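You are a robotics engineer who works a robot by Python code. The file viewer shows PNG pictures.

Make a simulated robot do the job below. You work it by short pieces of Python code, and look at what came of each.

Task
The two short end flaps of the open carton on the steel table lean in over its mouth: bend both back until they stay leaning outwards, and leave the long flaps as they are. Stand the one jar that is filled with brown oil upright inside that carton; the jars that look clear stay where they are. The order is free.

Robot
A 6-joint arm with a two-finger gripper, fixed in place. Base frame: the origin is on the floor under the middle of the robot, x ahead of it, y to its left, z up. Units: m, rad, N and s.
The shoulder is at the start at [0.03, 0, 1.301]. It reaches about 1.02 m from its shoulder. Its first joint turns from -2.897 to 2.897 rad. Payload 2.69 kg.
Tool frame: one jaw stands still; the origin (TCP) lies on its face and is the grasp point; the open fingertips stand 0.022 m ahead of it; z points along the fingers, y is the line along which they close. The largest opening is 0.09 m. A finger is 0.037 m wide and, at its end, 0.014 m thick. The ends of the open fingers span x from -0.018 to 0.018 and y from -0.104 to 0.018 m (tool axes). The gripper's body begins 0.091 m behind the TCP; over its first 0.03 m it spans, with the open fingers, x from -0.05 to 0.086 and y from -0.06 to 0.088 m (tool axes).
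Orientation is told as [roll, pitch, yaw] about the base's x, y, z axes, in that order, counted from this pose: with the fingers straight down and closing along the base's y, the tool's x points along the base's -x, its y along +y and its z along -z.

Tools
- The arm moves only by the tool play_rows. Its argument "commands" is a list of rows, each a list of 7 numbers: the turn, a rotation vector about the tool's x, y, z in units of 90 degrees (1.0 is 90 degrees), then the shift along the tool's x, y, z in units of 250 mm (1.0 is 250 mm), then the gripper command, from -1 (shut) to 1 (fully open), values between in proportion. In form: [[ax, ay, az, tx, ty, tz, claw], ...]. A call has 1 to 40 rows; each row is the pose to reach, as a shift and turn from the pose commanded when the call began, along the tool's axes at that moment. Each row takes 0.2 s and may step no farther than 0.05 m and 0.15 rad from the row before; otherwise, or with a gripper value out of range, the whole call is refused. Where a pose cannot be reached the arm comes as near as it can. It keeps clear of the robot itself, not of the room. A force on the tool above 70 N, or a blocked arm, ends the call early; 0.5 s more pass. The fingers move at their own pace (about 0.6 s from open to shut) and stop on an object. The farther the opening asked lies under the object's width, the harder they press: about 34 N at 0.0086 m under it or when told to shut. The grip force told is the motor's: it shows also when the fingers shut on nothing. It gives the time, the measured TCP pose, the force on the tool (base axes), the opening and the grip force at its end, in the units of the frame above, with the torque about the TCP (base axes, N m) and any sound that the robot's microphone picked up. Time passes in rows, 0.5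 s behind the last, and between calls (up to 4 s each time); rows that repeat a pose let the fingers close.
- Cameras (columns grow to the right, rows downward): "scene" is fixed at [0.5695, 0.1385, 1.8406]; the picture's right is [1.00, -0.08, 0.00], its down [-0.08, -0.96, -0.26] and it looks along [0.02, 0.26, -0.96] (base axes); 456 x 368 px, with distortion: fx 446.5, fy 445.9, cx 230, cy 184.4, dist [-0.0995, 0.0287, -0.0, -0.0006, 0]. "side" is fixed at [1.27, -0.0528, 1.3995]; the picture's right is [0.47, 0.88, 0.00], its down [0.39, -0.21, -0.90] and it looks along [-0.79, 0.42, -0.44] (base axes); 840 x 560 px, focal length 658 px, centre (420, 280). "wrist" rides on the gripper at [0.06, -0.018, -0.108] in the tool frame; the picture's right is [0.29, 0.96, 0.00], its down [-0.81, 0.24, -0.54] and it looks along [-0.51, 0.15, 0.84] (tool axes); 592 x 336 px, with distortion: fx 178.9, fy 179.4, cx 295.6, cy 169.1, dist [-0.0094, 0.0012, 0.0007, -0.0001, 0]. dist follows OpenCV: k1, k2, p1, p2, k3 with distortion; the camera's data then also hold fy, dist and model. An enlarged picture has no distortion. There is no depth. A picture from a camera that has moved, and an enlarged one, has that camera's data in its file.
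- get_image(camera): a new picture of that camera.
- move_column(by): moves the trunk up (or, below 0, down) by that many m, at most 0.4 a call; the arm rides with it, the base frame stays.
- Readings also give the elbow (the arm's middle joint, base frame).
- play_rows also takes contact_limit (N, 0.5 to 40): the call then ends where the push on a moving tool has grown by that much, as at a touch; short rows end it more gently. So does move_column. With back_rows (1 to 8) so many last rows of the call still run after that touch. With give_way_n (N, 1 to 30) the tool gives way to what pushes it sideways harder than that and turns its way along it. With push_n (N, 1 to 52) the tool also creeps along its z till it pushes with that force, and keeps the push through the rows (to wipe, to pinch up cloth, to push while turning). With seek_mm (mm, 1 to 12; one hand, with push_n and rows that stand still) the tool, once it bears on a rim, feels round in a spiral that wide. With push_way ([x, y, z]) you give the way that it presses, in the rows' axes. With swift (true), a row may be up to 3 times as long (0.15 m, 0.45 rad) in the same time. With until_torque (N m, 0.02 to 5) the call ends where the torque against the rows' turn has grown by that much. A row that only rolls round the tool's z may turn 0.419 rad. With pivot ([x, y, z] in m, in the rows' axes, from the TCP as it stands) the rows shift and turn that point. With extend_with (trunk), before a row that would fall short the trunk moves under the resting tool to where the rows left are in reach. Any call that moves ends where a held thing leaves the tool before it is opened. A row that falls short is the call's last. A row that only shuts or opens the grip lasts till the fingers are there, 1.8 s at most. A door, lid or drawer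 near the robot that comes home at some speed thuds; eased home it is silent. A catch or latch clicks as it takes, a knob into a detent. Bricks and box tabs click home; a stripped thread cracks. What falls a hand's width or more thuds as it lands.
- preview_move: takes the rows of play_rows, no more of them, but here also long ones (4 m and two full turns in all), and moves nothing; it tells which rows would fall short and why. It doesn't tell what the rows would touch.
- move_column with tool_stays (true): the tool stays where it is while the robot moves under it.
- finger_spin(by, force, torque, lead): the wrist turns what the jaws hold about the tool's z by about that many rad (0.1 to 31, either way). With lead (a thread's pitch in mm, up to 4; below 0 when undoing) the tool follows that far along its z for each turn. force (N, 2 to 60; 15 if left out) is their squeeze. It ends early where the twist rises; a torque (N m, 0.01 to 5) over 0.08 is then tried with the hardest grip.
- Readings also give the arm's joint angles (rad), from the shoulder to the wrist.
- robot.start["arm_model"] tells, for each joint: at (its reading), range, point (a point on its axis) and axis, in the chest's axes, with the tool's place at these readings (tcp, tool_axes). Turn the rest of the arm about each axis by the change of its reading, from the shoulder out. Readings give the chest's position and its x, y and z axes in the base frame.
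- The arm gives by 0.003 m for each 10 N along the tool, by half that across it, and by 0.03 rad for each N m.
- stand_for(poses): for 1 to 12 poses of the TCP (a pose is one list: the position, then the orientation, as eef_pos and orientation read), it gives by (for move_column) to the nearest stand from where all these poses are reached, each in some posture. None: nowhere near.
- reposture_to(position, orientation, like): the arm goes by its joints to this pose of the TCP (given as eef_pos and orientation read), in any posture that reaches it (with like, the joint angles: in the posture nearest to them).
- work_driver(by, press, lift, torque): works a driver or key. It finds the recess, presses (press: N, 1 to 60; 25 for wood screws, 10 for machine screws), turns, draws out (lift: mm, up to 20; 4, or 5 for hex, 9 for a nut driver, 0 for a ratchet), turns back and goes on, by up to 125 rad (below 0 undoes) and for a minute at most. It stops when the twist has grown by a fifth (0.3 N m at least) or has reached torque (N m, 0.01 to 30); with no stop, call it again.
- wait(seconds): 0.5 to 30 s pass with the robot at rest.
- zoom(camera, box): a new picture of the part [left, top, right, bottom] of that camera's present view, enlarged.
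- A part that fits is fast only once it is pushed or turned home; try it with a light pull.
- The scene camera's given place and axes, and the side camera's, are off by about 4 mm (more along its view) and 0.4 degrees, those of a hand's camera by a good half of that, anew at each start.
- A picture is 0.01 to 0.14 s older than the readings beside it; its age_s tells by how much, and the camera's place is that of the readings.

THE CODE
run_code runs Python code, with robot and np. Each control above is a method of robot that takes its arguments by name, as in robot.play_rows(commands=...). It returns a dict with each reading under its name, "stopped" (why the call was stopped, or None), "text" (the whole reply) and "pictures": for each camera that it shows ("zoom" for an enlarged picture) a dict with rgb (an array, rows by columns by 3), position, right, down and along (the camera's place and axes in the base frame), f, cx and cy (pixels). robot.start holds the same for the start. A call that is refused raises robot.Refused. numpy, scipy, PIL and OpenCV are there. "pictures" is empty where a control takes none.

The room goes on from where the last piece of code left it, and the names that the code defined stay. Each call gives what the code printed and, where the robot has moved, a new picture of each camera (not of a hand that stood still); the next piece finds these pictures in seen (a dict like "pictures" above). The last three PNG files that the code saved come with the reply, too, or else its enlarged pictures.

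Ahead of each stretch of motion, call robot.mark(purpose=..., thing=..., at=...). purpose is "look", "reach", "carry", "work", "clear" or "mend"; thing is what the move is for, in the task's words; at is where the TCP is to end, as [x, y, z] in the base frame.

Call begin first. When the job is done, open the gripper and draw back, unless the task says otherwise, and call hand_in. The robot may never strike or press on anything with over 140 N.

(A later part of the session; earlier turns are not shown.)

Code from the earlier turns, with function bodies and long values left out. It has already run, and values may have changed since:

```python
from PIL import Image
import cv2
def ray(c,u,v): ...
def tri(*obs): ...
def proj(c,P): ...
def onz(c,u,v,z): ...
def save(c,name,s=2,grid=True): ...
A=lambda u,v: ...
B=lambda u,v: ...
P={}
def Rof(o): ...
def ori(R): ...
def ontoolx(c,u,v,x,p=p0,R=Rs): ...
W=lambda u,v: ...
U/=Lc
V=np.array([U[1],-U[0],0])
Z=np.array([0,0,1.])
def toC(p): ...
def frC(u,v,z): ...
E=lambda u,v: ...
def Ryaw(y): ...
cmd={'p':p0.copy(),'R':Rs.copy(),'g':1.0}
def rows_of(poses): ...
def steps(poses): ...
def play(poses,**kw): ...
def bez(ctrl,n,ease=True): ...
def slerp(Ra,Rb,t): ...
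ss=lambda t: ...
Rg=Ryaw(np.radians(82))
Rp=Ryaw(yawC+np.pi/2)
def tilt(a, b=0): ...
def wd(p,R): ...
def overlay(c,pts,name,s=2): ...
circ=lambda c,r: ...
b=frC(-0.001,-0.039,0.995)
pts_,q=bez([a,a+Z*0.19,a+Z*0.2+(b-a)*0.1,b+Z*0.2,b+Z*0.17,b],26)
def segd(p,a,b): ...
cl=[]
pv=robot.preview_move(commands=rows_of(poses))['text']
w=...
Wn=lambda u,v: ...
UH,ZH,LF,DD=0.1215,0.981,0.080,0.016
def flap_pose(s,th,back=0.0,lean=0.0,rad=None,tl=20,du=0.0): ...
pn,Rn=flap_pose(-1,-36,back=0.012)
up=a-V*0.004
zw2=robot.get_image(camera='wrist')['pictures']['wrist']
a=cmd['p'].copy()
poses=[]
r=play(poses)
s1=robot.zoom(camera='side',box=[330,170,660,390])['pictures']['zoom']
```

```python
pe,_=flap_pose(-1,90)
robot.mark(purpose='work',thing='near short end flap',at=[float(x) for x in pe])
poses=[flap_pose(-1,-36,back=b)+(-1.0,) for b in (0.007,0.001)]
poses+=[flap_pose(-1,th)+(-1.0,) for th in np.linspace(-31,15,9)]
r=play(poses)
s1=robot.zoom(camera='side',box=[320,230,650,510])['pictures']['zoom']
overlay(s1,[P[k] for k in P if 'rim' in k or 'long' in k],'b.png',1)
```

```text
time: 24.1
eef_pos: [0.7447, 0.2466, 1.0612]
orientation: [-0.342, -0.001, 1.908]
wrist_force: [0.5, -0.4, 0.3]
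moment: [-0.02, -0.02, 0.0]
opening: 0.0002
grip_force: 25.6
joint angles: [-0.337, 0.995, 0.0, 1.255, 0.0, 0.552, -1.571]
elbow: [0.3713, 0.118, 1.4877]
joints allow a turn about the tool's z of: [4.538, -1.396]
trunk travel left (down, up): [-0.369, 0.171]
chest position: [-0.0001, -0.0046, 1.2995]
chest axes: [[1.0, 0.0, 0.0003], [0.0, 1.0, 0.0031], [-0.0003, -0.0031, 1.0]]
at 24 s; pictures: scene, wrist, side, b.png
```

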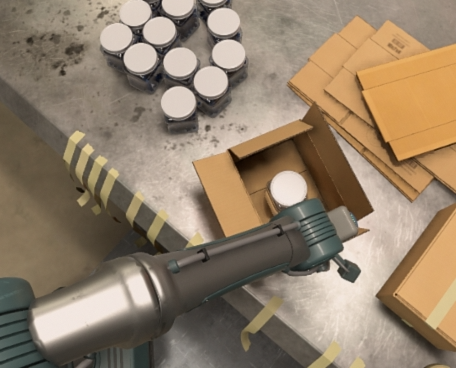

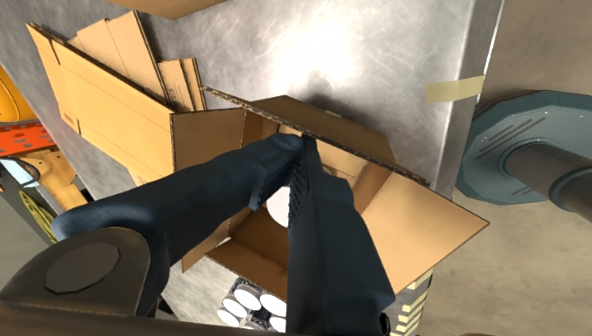

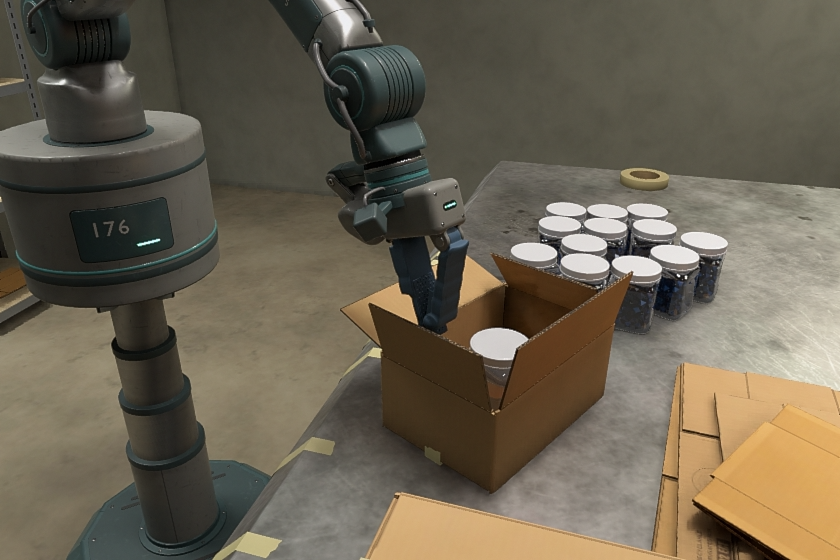

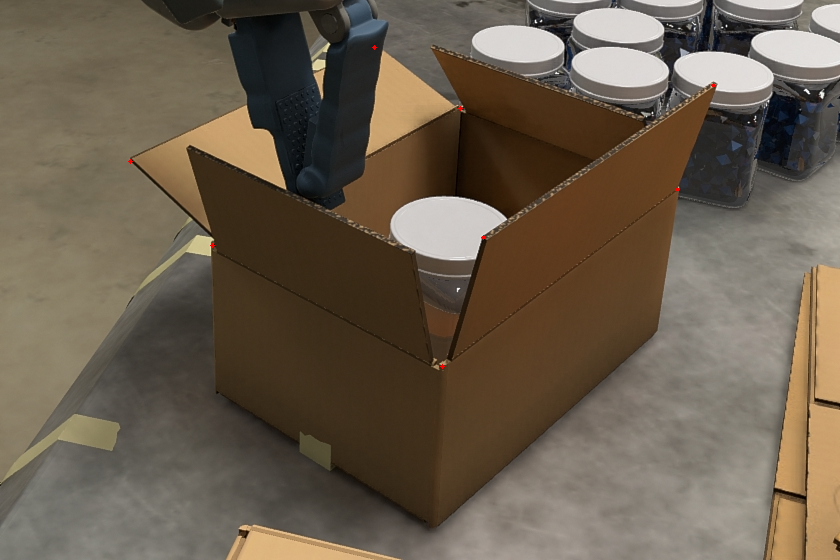

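```python
sp=robot.start['pictures']
bc,e=tri((sp['scene'],377,295),(sp['side'],397,494));print(bc,e,toC(bc))
b2=onz(sp['scene'],440,210,bc[2]);print(toC(b2))
d=segd(np.array([-.203,.08]),toC(bc)[:2],toC(b2)[:2]);print('clearance',d)
def flap_angle(c,u,v,s,vv):
    o,dd=ray(c,u,v);o=toC(o);dd=np.array([dd@U,dd@V,dd[2]]);p=o+dd*(vv-o[1])/dd[1]
    return np.degrees(np.arctan2(s*p[0]-UH,p[2]-ZH)),np.hypot(s*p[0]-UH,p[2]-ZH)
print(flap_angle(s1,190,148,-1,-.078),flap_angle(s1,412,252,-1,.078))
lean=lambda th:12*ss((th-45)/55)
if d>0.015 and max(e)<0.01:
    pe,_=flap_pose(-1,100,lean=12)
    robot.mark(purpose='work',thing='near short end flap',at=[float(x) for x in pe])
    ths=list(np.linspace(20,96,12))+[100]
    poses=[flap_pose(-1,th,lean=lean(th))+(-1.0,) for th in ths]
    print(steps(poses).max(0),robot.preview_move(commands=rows_of(poses))['text'])
    r=play(poses)
    s1=robot.zoom(camera='side',box=[280,230,610,510])['pictures']['zoom']
    overlay(s1,[P[k] for k in P if 'rim' in k or 'long' in k],'b.png',1)
```

```text
[0.8588 0.1373 0.9571] [0.0050128339281402074, 0.005012833928140227] [-0.2597  0.0697  0.9571]
[-0.1673  0.2687  0.9571]
clearance 0.04710524221199902
(np.float64(16.264569401038262), np.float64(0.07691856316052612)) (np.float64(17.196320628340615), np.float64(0.07902924973284434))
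[0.0077 0.0392] every row is in reach
time: 27.2
eef_pos: [0.7616, 0.1995, 0.9919]
orientation: [-0.346, -0.213, 1.908]
wrist_force: [-0.1, 0.4, 0.0]
moment: [0.01, 0.0, -0.01]
opening: 0.0002
grip_force: 25.8
joint angles: [-0.195, 1.131, 0.0, 1.192, 0.476, 0.548, -2.053]
elbow: [0.4086, 0.0746, 1.4363]
joints allow a turn about the tool's z of: [5.061, -0.873]
trunk travel left (down, up): [-0.369, 0.171]
chest position: [0.0002, -0.0051, 1.2995]
chest axes: [[1.0, 0.0, 0.0001], [0.0, 1.0, 0.0035], [-0.0001, -0.0035, 1.0]]
at 27 s; pictures: scene, wrist, side, b.png
```

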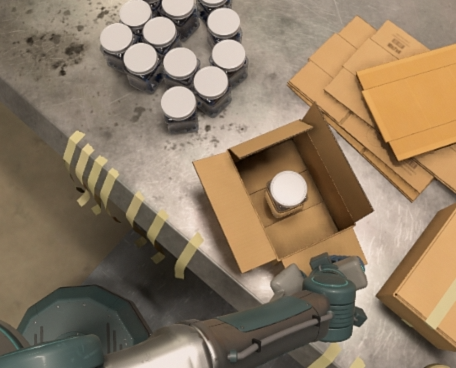

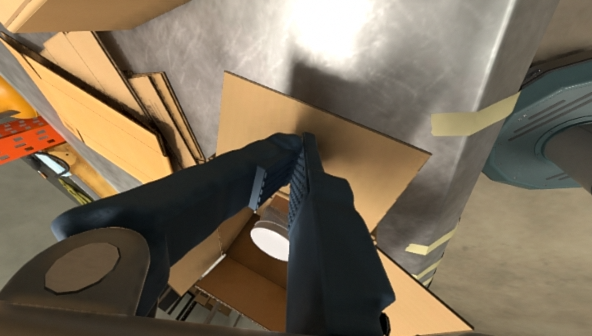

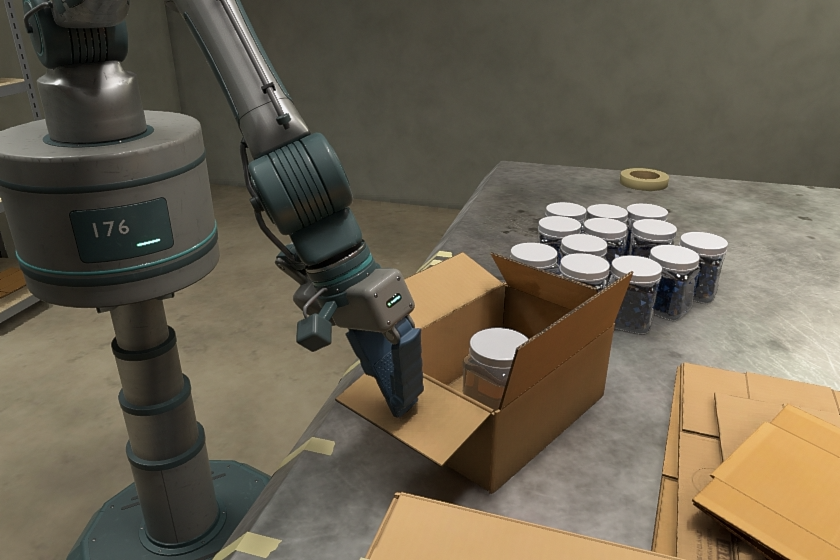

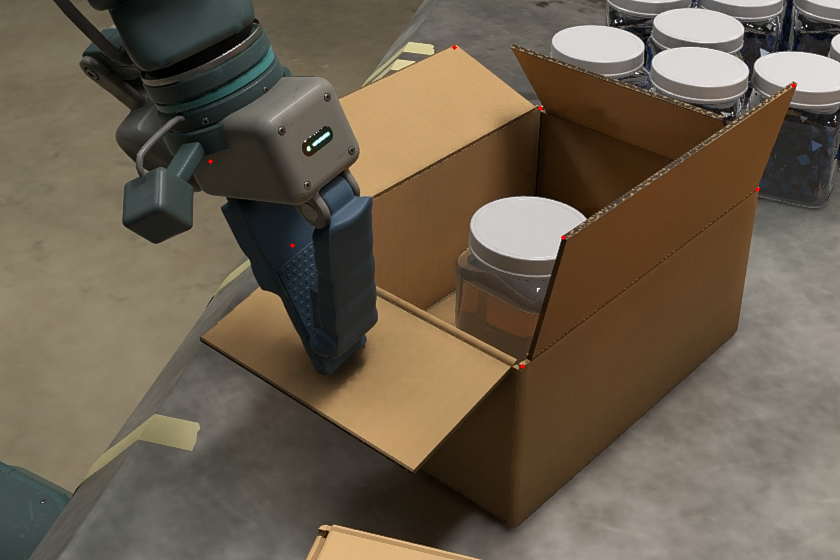

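```python
print(flap_angle(s1,201,339,-1,-.078),flap_angle(s1,415,471,-1,.078))
pe,_=flap_pose(-1,8)
robot.mark(purpose='clear',thing='near short end flap',at=[float(x) for x in pe])
poses=[flap_pose(-1,th,lean=lean(th))+(-1.0,) for th in (95,84,70,55,40,26,15,8)]
r=play(poses)
s1=robot.zoom(camera='side',box=[280,230,610,510])['pictures']['zoom']
overlay(s1,[P[k] for k in P if 'rim' in k or 'long' in k],'b.png',1)
```

```text
(np.float64(106.954487332009), np.float64(0.08210172654174691)) (np.float64(107.5740405017396), np.float64(0.08070786623171006))
time: 29.3
eef_pos: [0.7423, 0.2559, 1.0657]
orientation: [-0.347, 0.002, 1.9]
wrist_force: [-0.6, 0.1, 0.3]
moment: [0.0, 0.01, -0.02]
opening: 0.0002
grip_force: 25.8
joint angles: [-0.353, 0.988, 0.0, 1.257, -0.021, 0.553, -1.532]
elbow: [0.3672, 0.1226, 1.4927]
joints allow a turn about the tool's z of: [4.538, -1.396]
trunk travel left (down, up): [-0.369, 0.171]
chest position: [-0.0002, -0.0044, 1.2995]
chest axes: [[1.0, 0.0, 0.0004], [0.0, 1.0, 0.0029], [-0.0004, -0.0029, 1.0]]
at 29 s; pictures: scene, wrist, side, b.png
```

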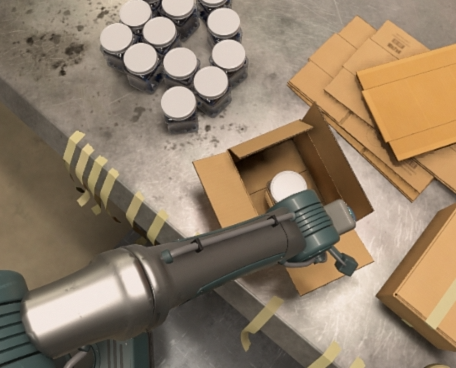

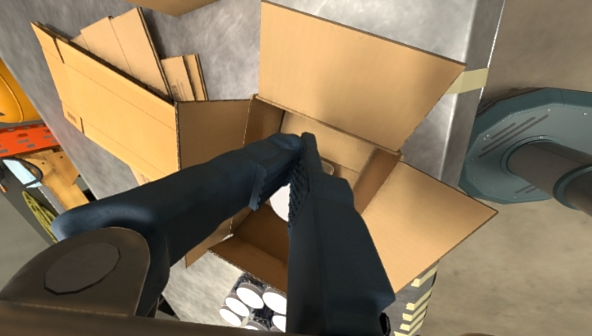

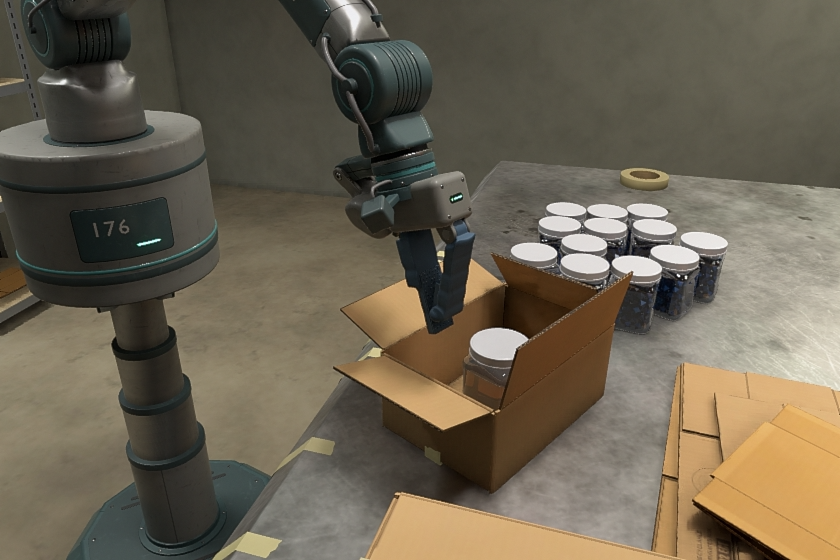

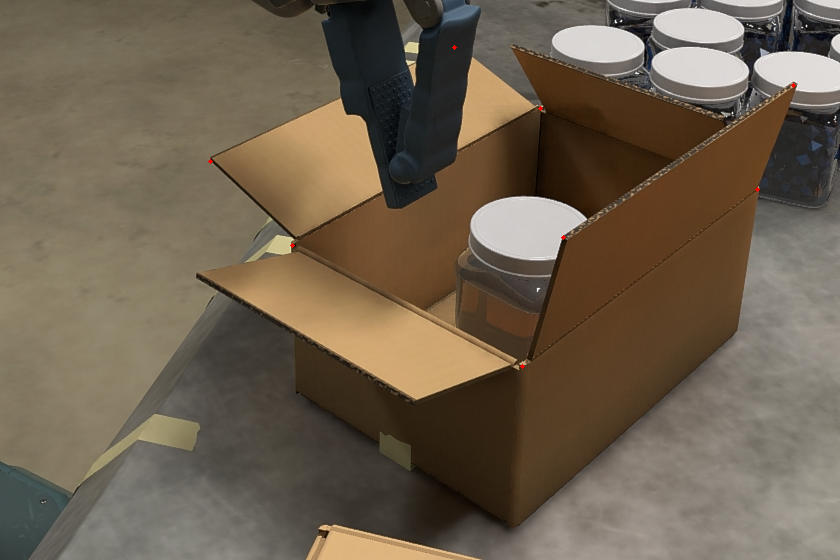

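```python
print(flap_angle(s1,197,275,-1,-.078),flap_angle(s1,414,402,-1,.078))
pf,Rf=flap_pose(1,-36,back=0.012)
a=cmd['p'].copy()
pts_,q=bez([a,a+U*0.06,pf-U*0.05,pf],7)
p1=[(p,Rf,-1.0) for p in pts_]
p2=[flap_pose(1,-36,back=b)+(-1.0,) for b in (0.007,0.001)]+[flap_pose(1,th)+(-1.0,) for th in np.linspace(-31,15,9)]
p3=[flap_pose(1,th)+(-1.0,) for th in list(np.linspace(21,83,10))+[87]]
pv=robot.preview_move(commands=rows_of(p1+p2+p3))['text'];print(steps(p1+p2+p3).max(0),pv)
if 'every row' in pv:
    robot.mark(purpose='reach',thing='far short end flap',at=[float(x) for x in pf])
    r=play(p1)
    robot.mark(purpose='work',thing='far short end flap',at=[float(x) for x in p3[-1][0]])
    r=play(p2+p3)
    s1=robot.zoom(camera='side',box=[320,190,720,510])['pictures']['zoom']
    overlay(s1,[P[k] for k in P if 'rim' in k or 'long' in k],'b.png',1)
```

```text
(np.float64(76.83866581082633), np.float64(0.08033163461600917)) (np.float64(76.68047348223372), np.float64(0.08081552244625846))
[0.0336 0.    ] every row is in reach
time: 31.1
eef_pos: [0.6933, 0.4039, 1.0499]
orientation: [-0.346, 0.002, 1.899]
wrist_force: [-0.1, -0.5, -0.6]
moment: [0.01, -0.02, 0.0]
opening: 0.0002
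grip_force: 25.5
joint angles: [-0.574, 1.066, 0.0, 1.138, -0.15, 0.607, -1.216]
elbow: [0.3412, 0.2024, 1.4619]
joints allow a turn about the tool's z of: [4.189, -1.745]
trunk travel left (down, up): [-0.369, 0.171]
chest position: [-0.0009, -0.005, 1.3004]
chest axes: [[1.0, 0.0, 0.0007], [0.0, 1.0, 0.0023], [-0.0007, -0.0023, 1.0]]
time: 35.8
eef_pos: [0.6496, 0.5186, 1.0064]
orientation: [-0.346, 0.001, 1.901]
wrist_force: [-0.1, -0.2, -0.5]
moment: [0.01, -0.02, -0.02]
opening: 0.0002
grip_force: 25.4
joint angles: [-0.738, 1.246, 0.0, 0.878, -0.211, 0.71, -1.023]
elbow: [0.3245, 0.2666, 1.3941]
joints allow a turn about the tool's z of: [4.014, -1.92]
trunk travel left (down, up): [-0.369, 0.171]
chest position: [-0.0021, -0.0012, 1.2998]
chest axes: [[1.0, 0.0, 0.0009], [0.0, 1.0, 0.0017], [-0.0009, -0.0017, 1.0]]
at 36 s; pictures: scene, wrist, side, b.png
```

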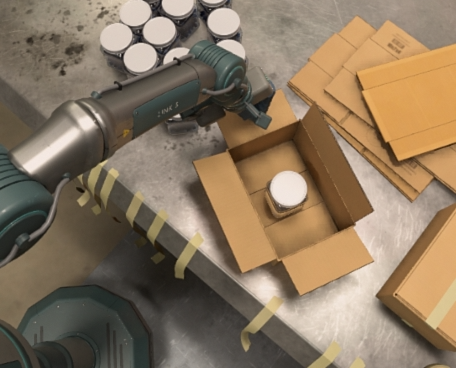

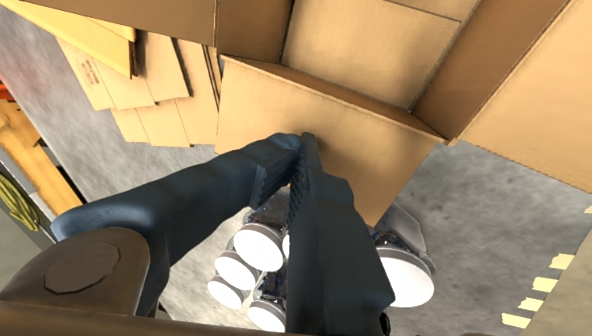

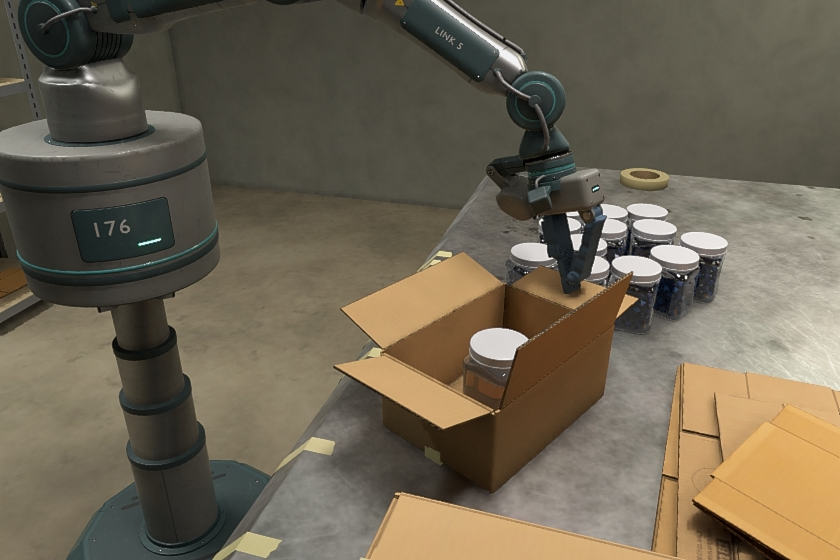

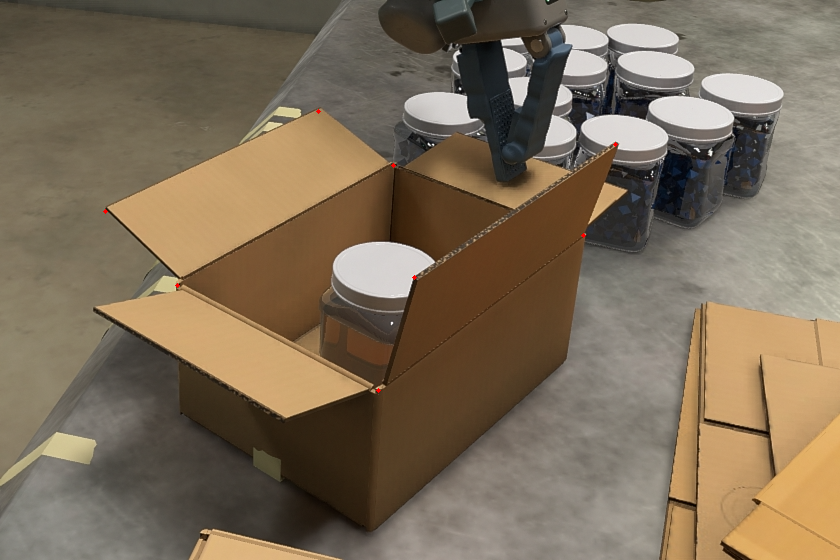

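```python
print(flap_angle(s1,458,133,1,-.078),flap_angle(s1,628,190,1,.078))
poses=[flap_pose(1,th)+(-1.0,) for th in (81,70,56,40)]
a=poses[-1][0];end=np.array([0.49,0.38,1.21])
pts_,q=bez([a,a+Z*0.06-U*0.03,end+np.array([0.07,0.06,-0.03]),end],400,ease=False)
fr=[0.09,0.2,0.33,0.47,0.61,0.74,0.86,0.95,1.0]
for i,f in enumerate(fr): poses.append((pts_[int(f*399)],slerp(Rf,Rp,ss((f-.2)/.8)),-1.0 if i<2 else 1.0))
pv=robot.preview_move(commands=rows_of(poses))['text'];print(steps(poses).max(0),pv)
if 'every row' in pv:
    robot.mark(purpose='clear',thing='far short end flap',at=[float(x) for x in end])
    r=play(poses)
    s2=robot.zoom(camera='side',box=[320,190,720,510])['pictures']['zoom']
    overlay(s2,[P[k] for k in P if 'rim' in k or 'long' in k],'b.png',1)
    s3=robot.zoom(camera='scene',box=[180,70,390,310])['pictures']['zoom']
    overlay(s3,[P[k] for k in P if 'rim' in k or 'long' in k],'a.png',2)
```

```text
(np.float64(89.96724382415115), np.float64(0.08508988771790085)) (np.float64(89.06214756616028), np.float64(0.08393559703806079))
[0.0376 0.0886] every row is in reach
time: 38.9
eef_pos: [0.4923, 0.3827, 1.2096]
orientation: [-0.001, 0.001, 1.904]
wrist_force: [0.5, 1.0, 0.4]
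moment: [0.01, 0.02, -0.02]
opening: 0.0902
grip_force: 0.1
joint angles: [-0.695, 0.611, 0.0, 1.52, -0.002, 1.012, -1.206]
elbow: [0.2333, 0.1719, 1.614]
joints allow a turn about the tool's z of: [4.189, -1.745]
trunk travel left (down, up): [-0.369, 0.171]
chest position: [-0.0018, -0.0025, 1.3018]
chest axes: [[1.0, 0.0, 0.0015], [0.0, 1.0, 0.0023], [-0.0015, -0.0023, 1.0]]
at 39 s; pictures: scene, wrist, side, b.png, a.png
```

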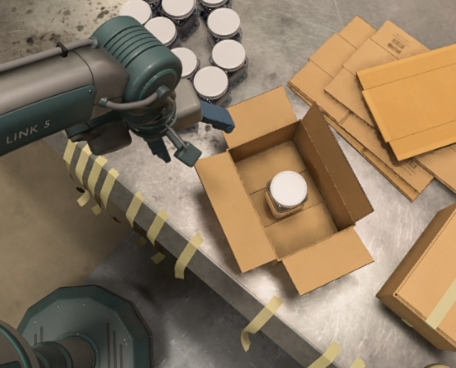

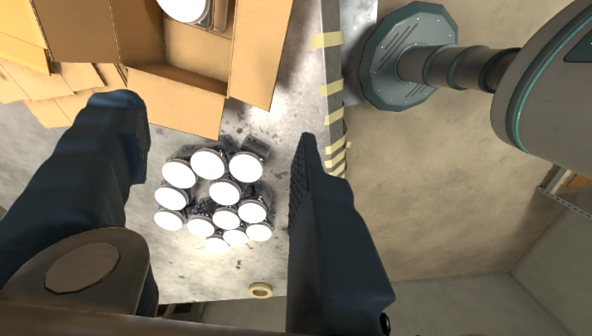

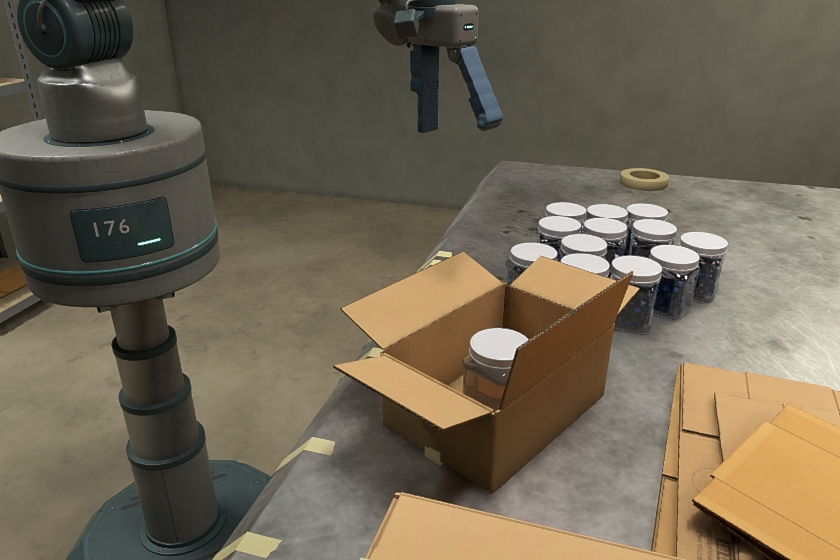

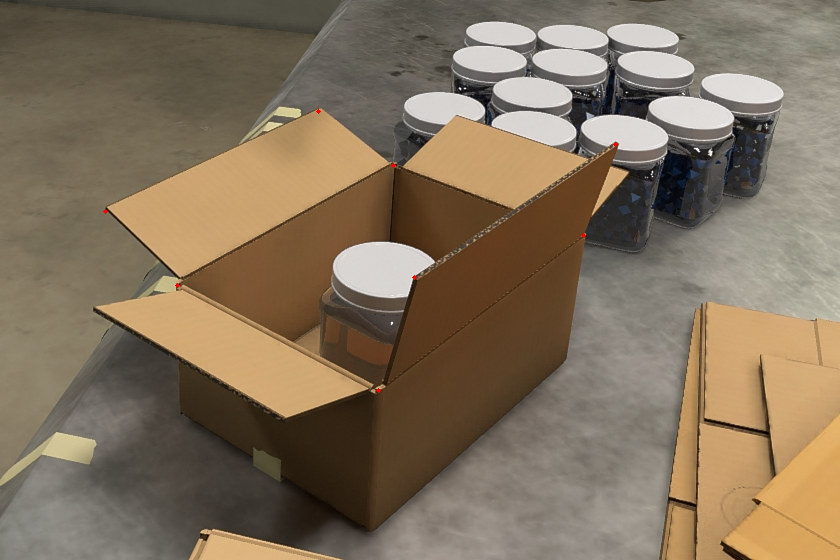

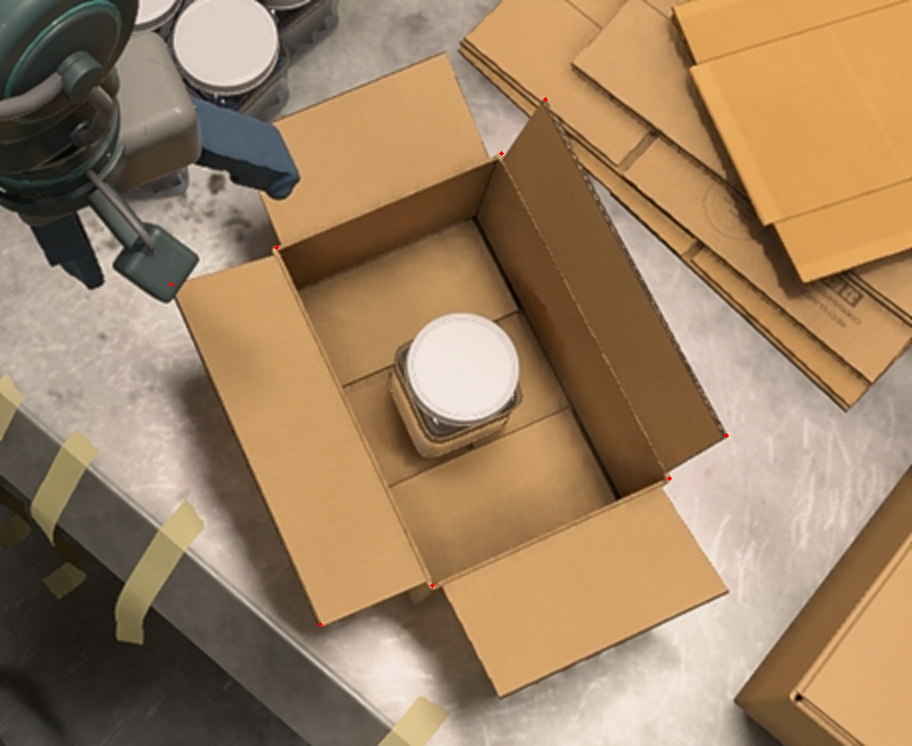

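```python
print('far',flap_angle(s2,456,115,1,-.078),flap_angle(s2,630,170,1,.078))
print('near',flap_angle(s2,94,309,-1,-.078),flap_angle(s2,284,418,-1,.078))
robot.wait(seconds=3)
s4=robot.zoom(camera='side',box=[320,190,720,510])['pictures']['zoom'];save(s4,'a.png',1)
n=robot.get_image(camera='side')['pictures']['side']['rgb'].astype(float)
Image.fromarray(np.clip(np.abs(n-sp['side']['rgb'])*3,0,255).astype(np.uint8)).save('b.png')
print((np.abs(cv2.blur(s4['rgb'],(3,3)).astype(float)-cv2.blur(s2['rgb'],(3,3))).max(2)>25).sum())
```

```text
far (np.float64(76.62537601839757), np.float64(0.08150804420641893)) (np.float64(76.42554324787613), np.float64(0.08374555443474939))
near (np.float64(76.07735240800176), np.float64(0.0802081028974028)) (np.float64(75.04357712135935), np.float64(0.08102937178799693))
0
at 42 s; pictures: scene, wrist, side, a.png, b.png
```

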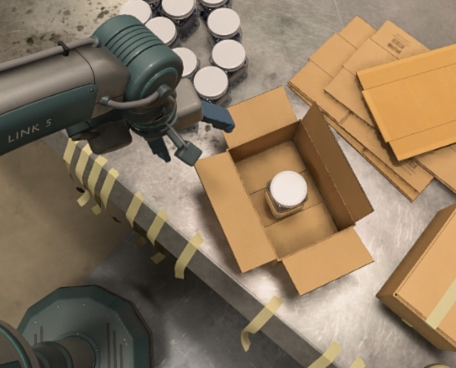

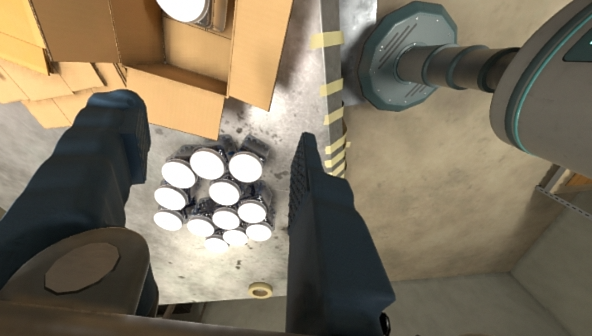

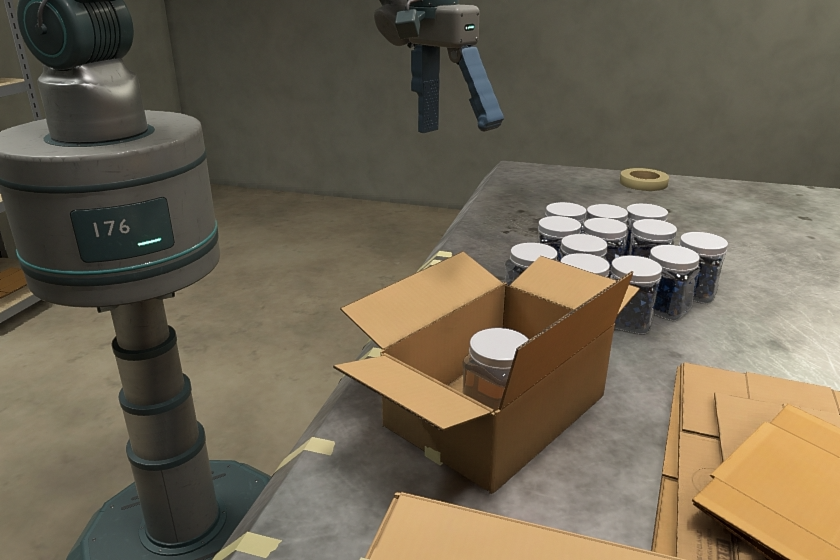

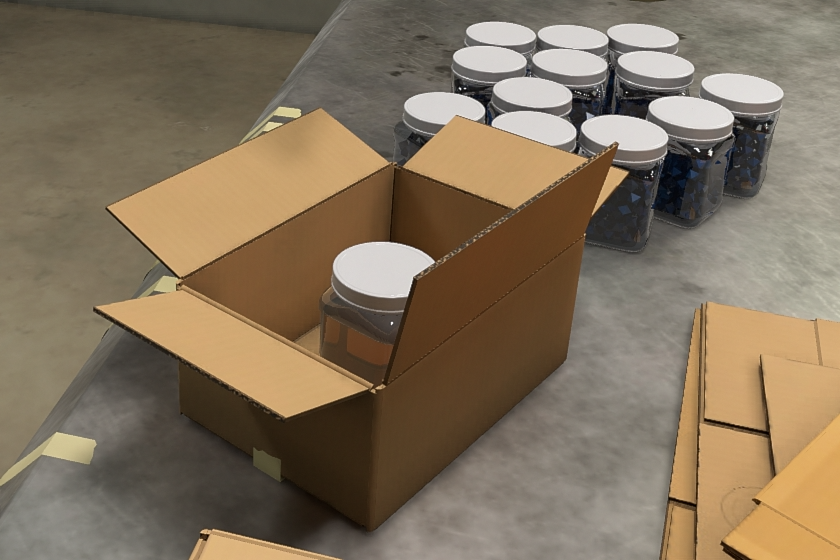

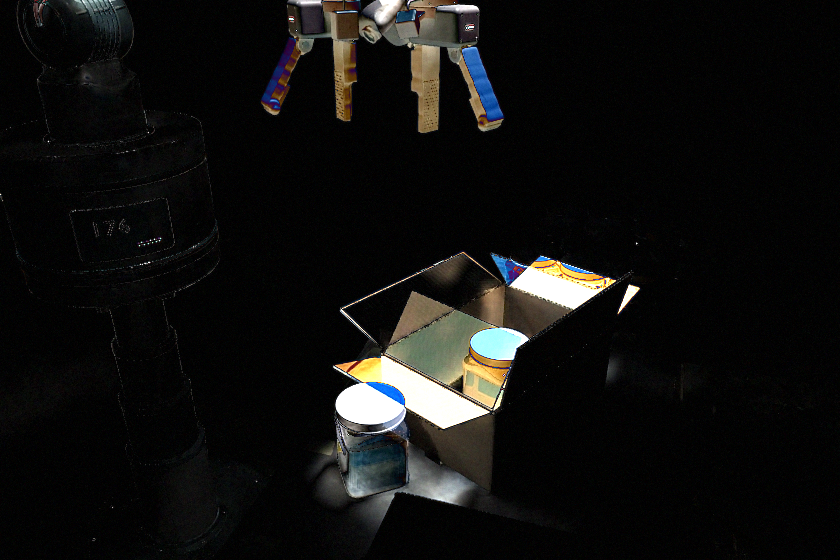

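Request:
hand_in()

```text
Handed in.
```

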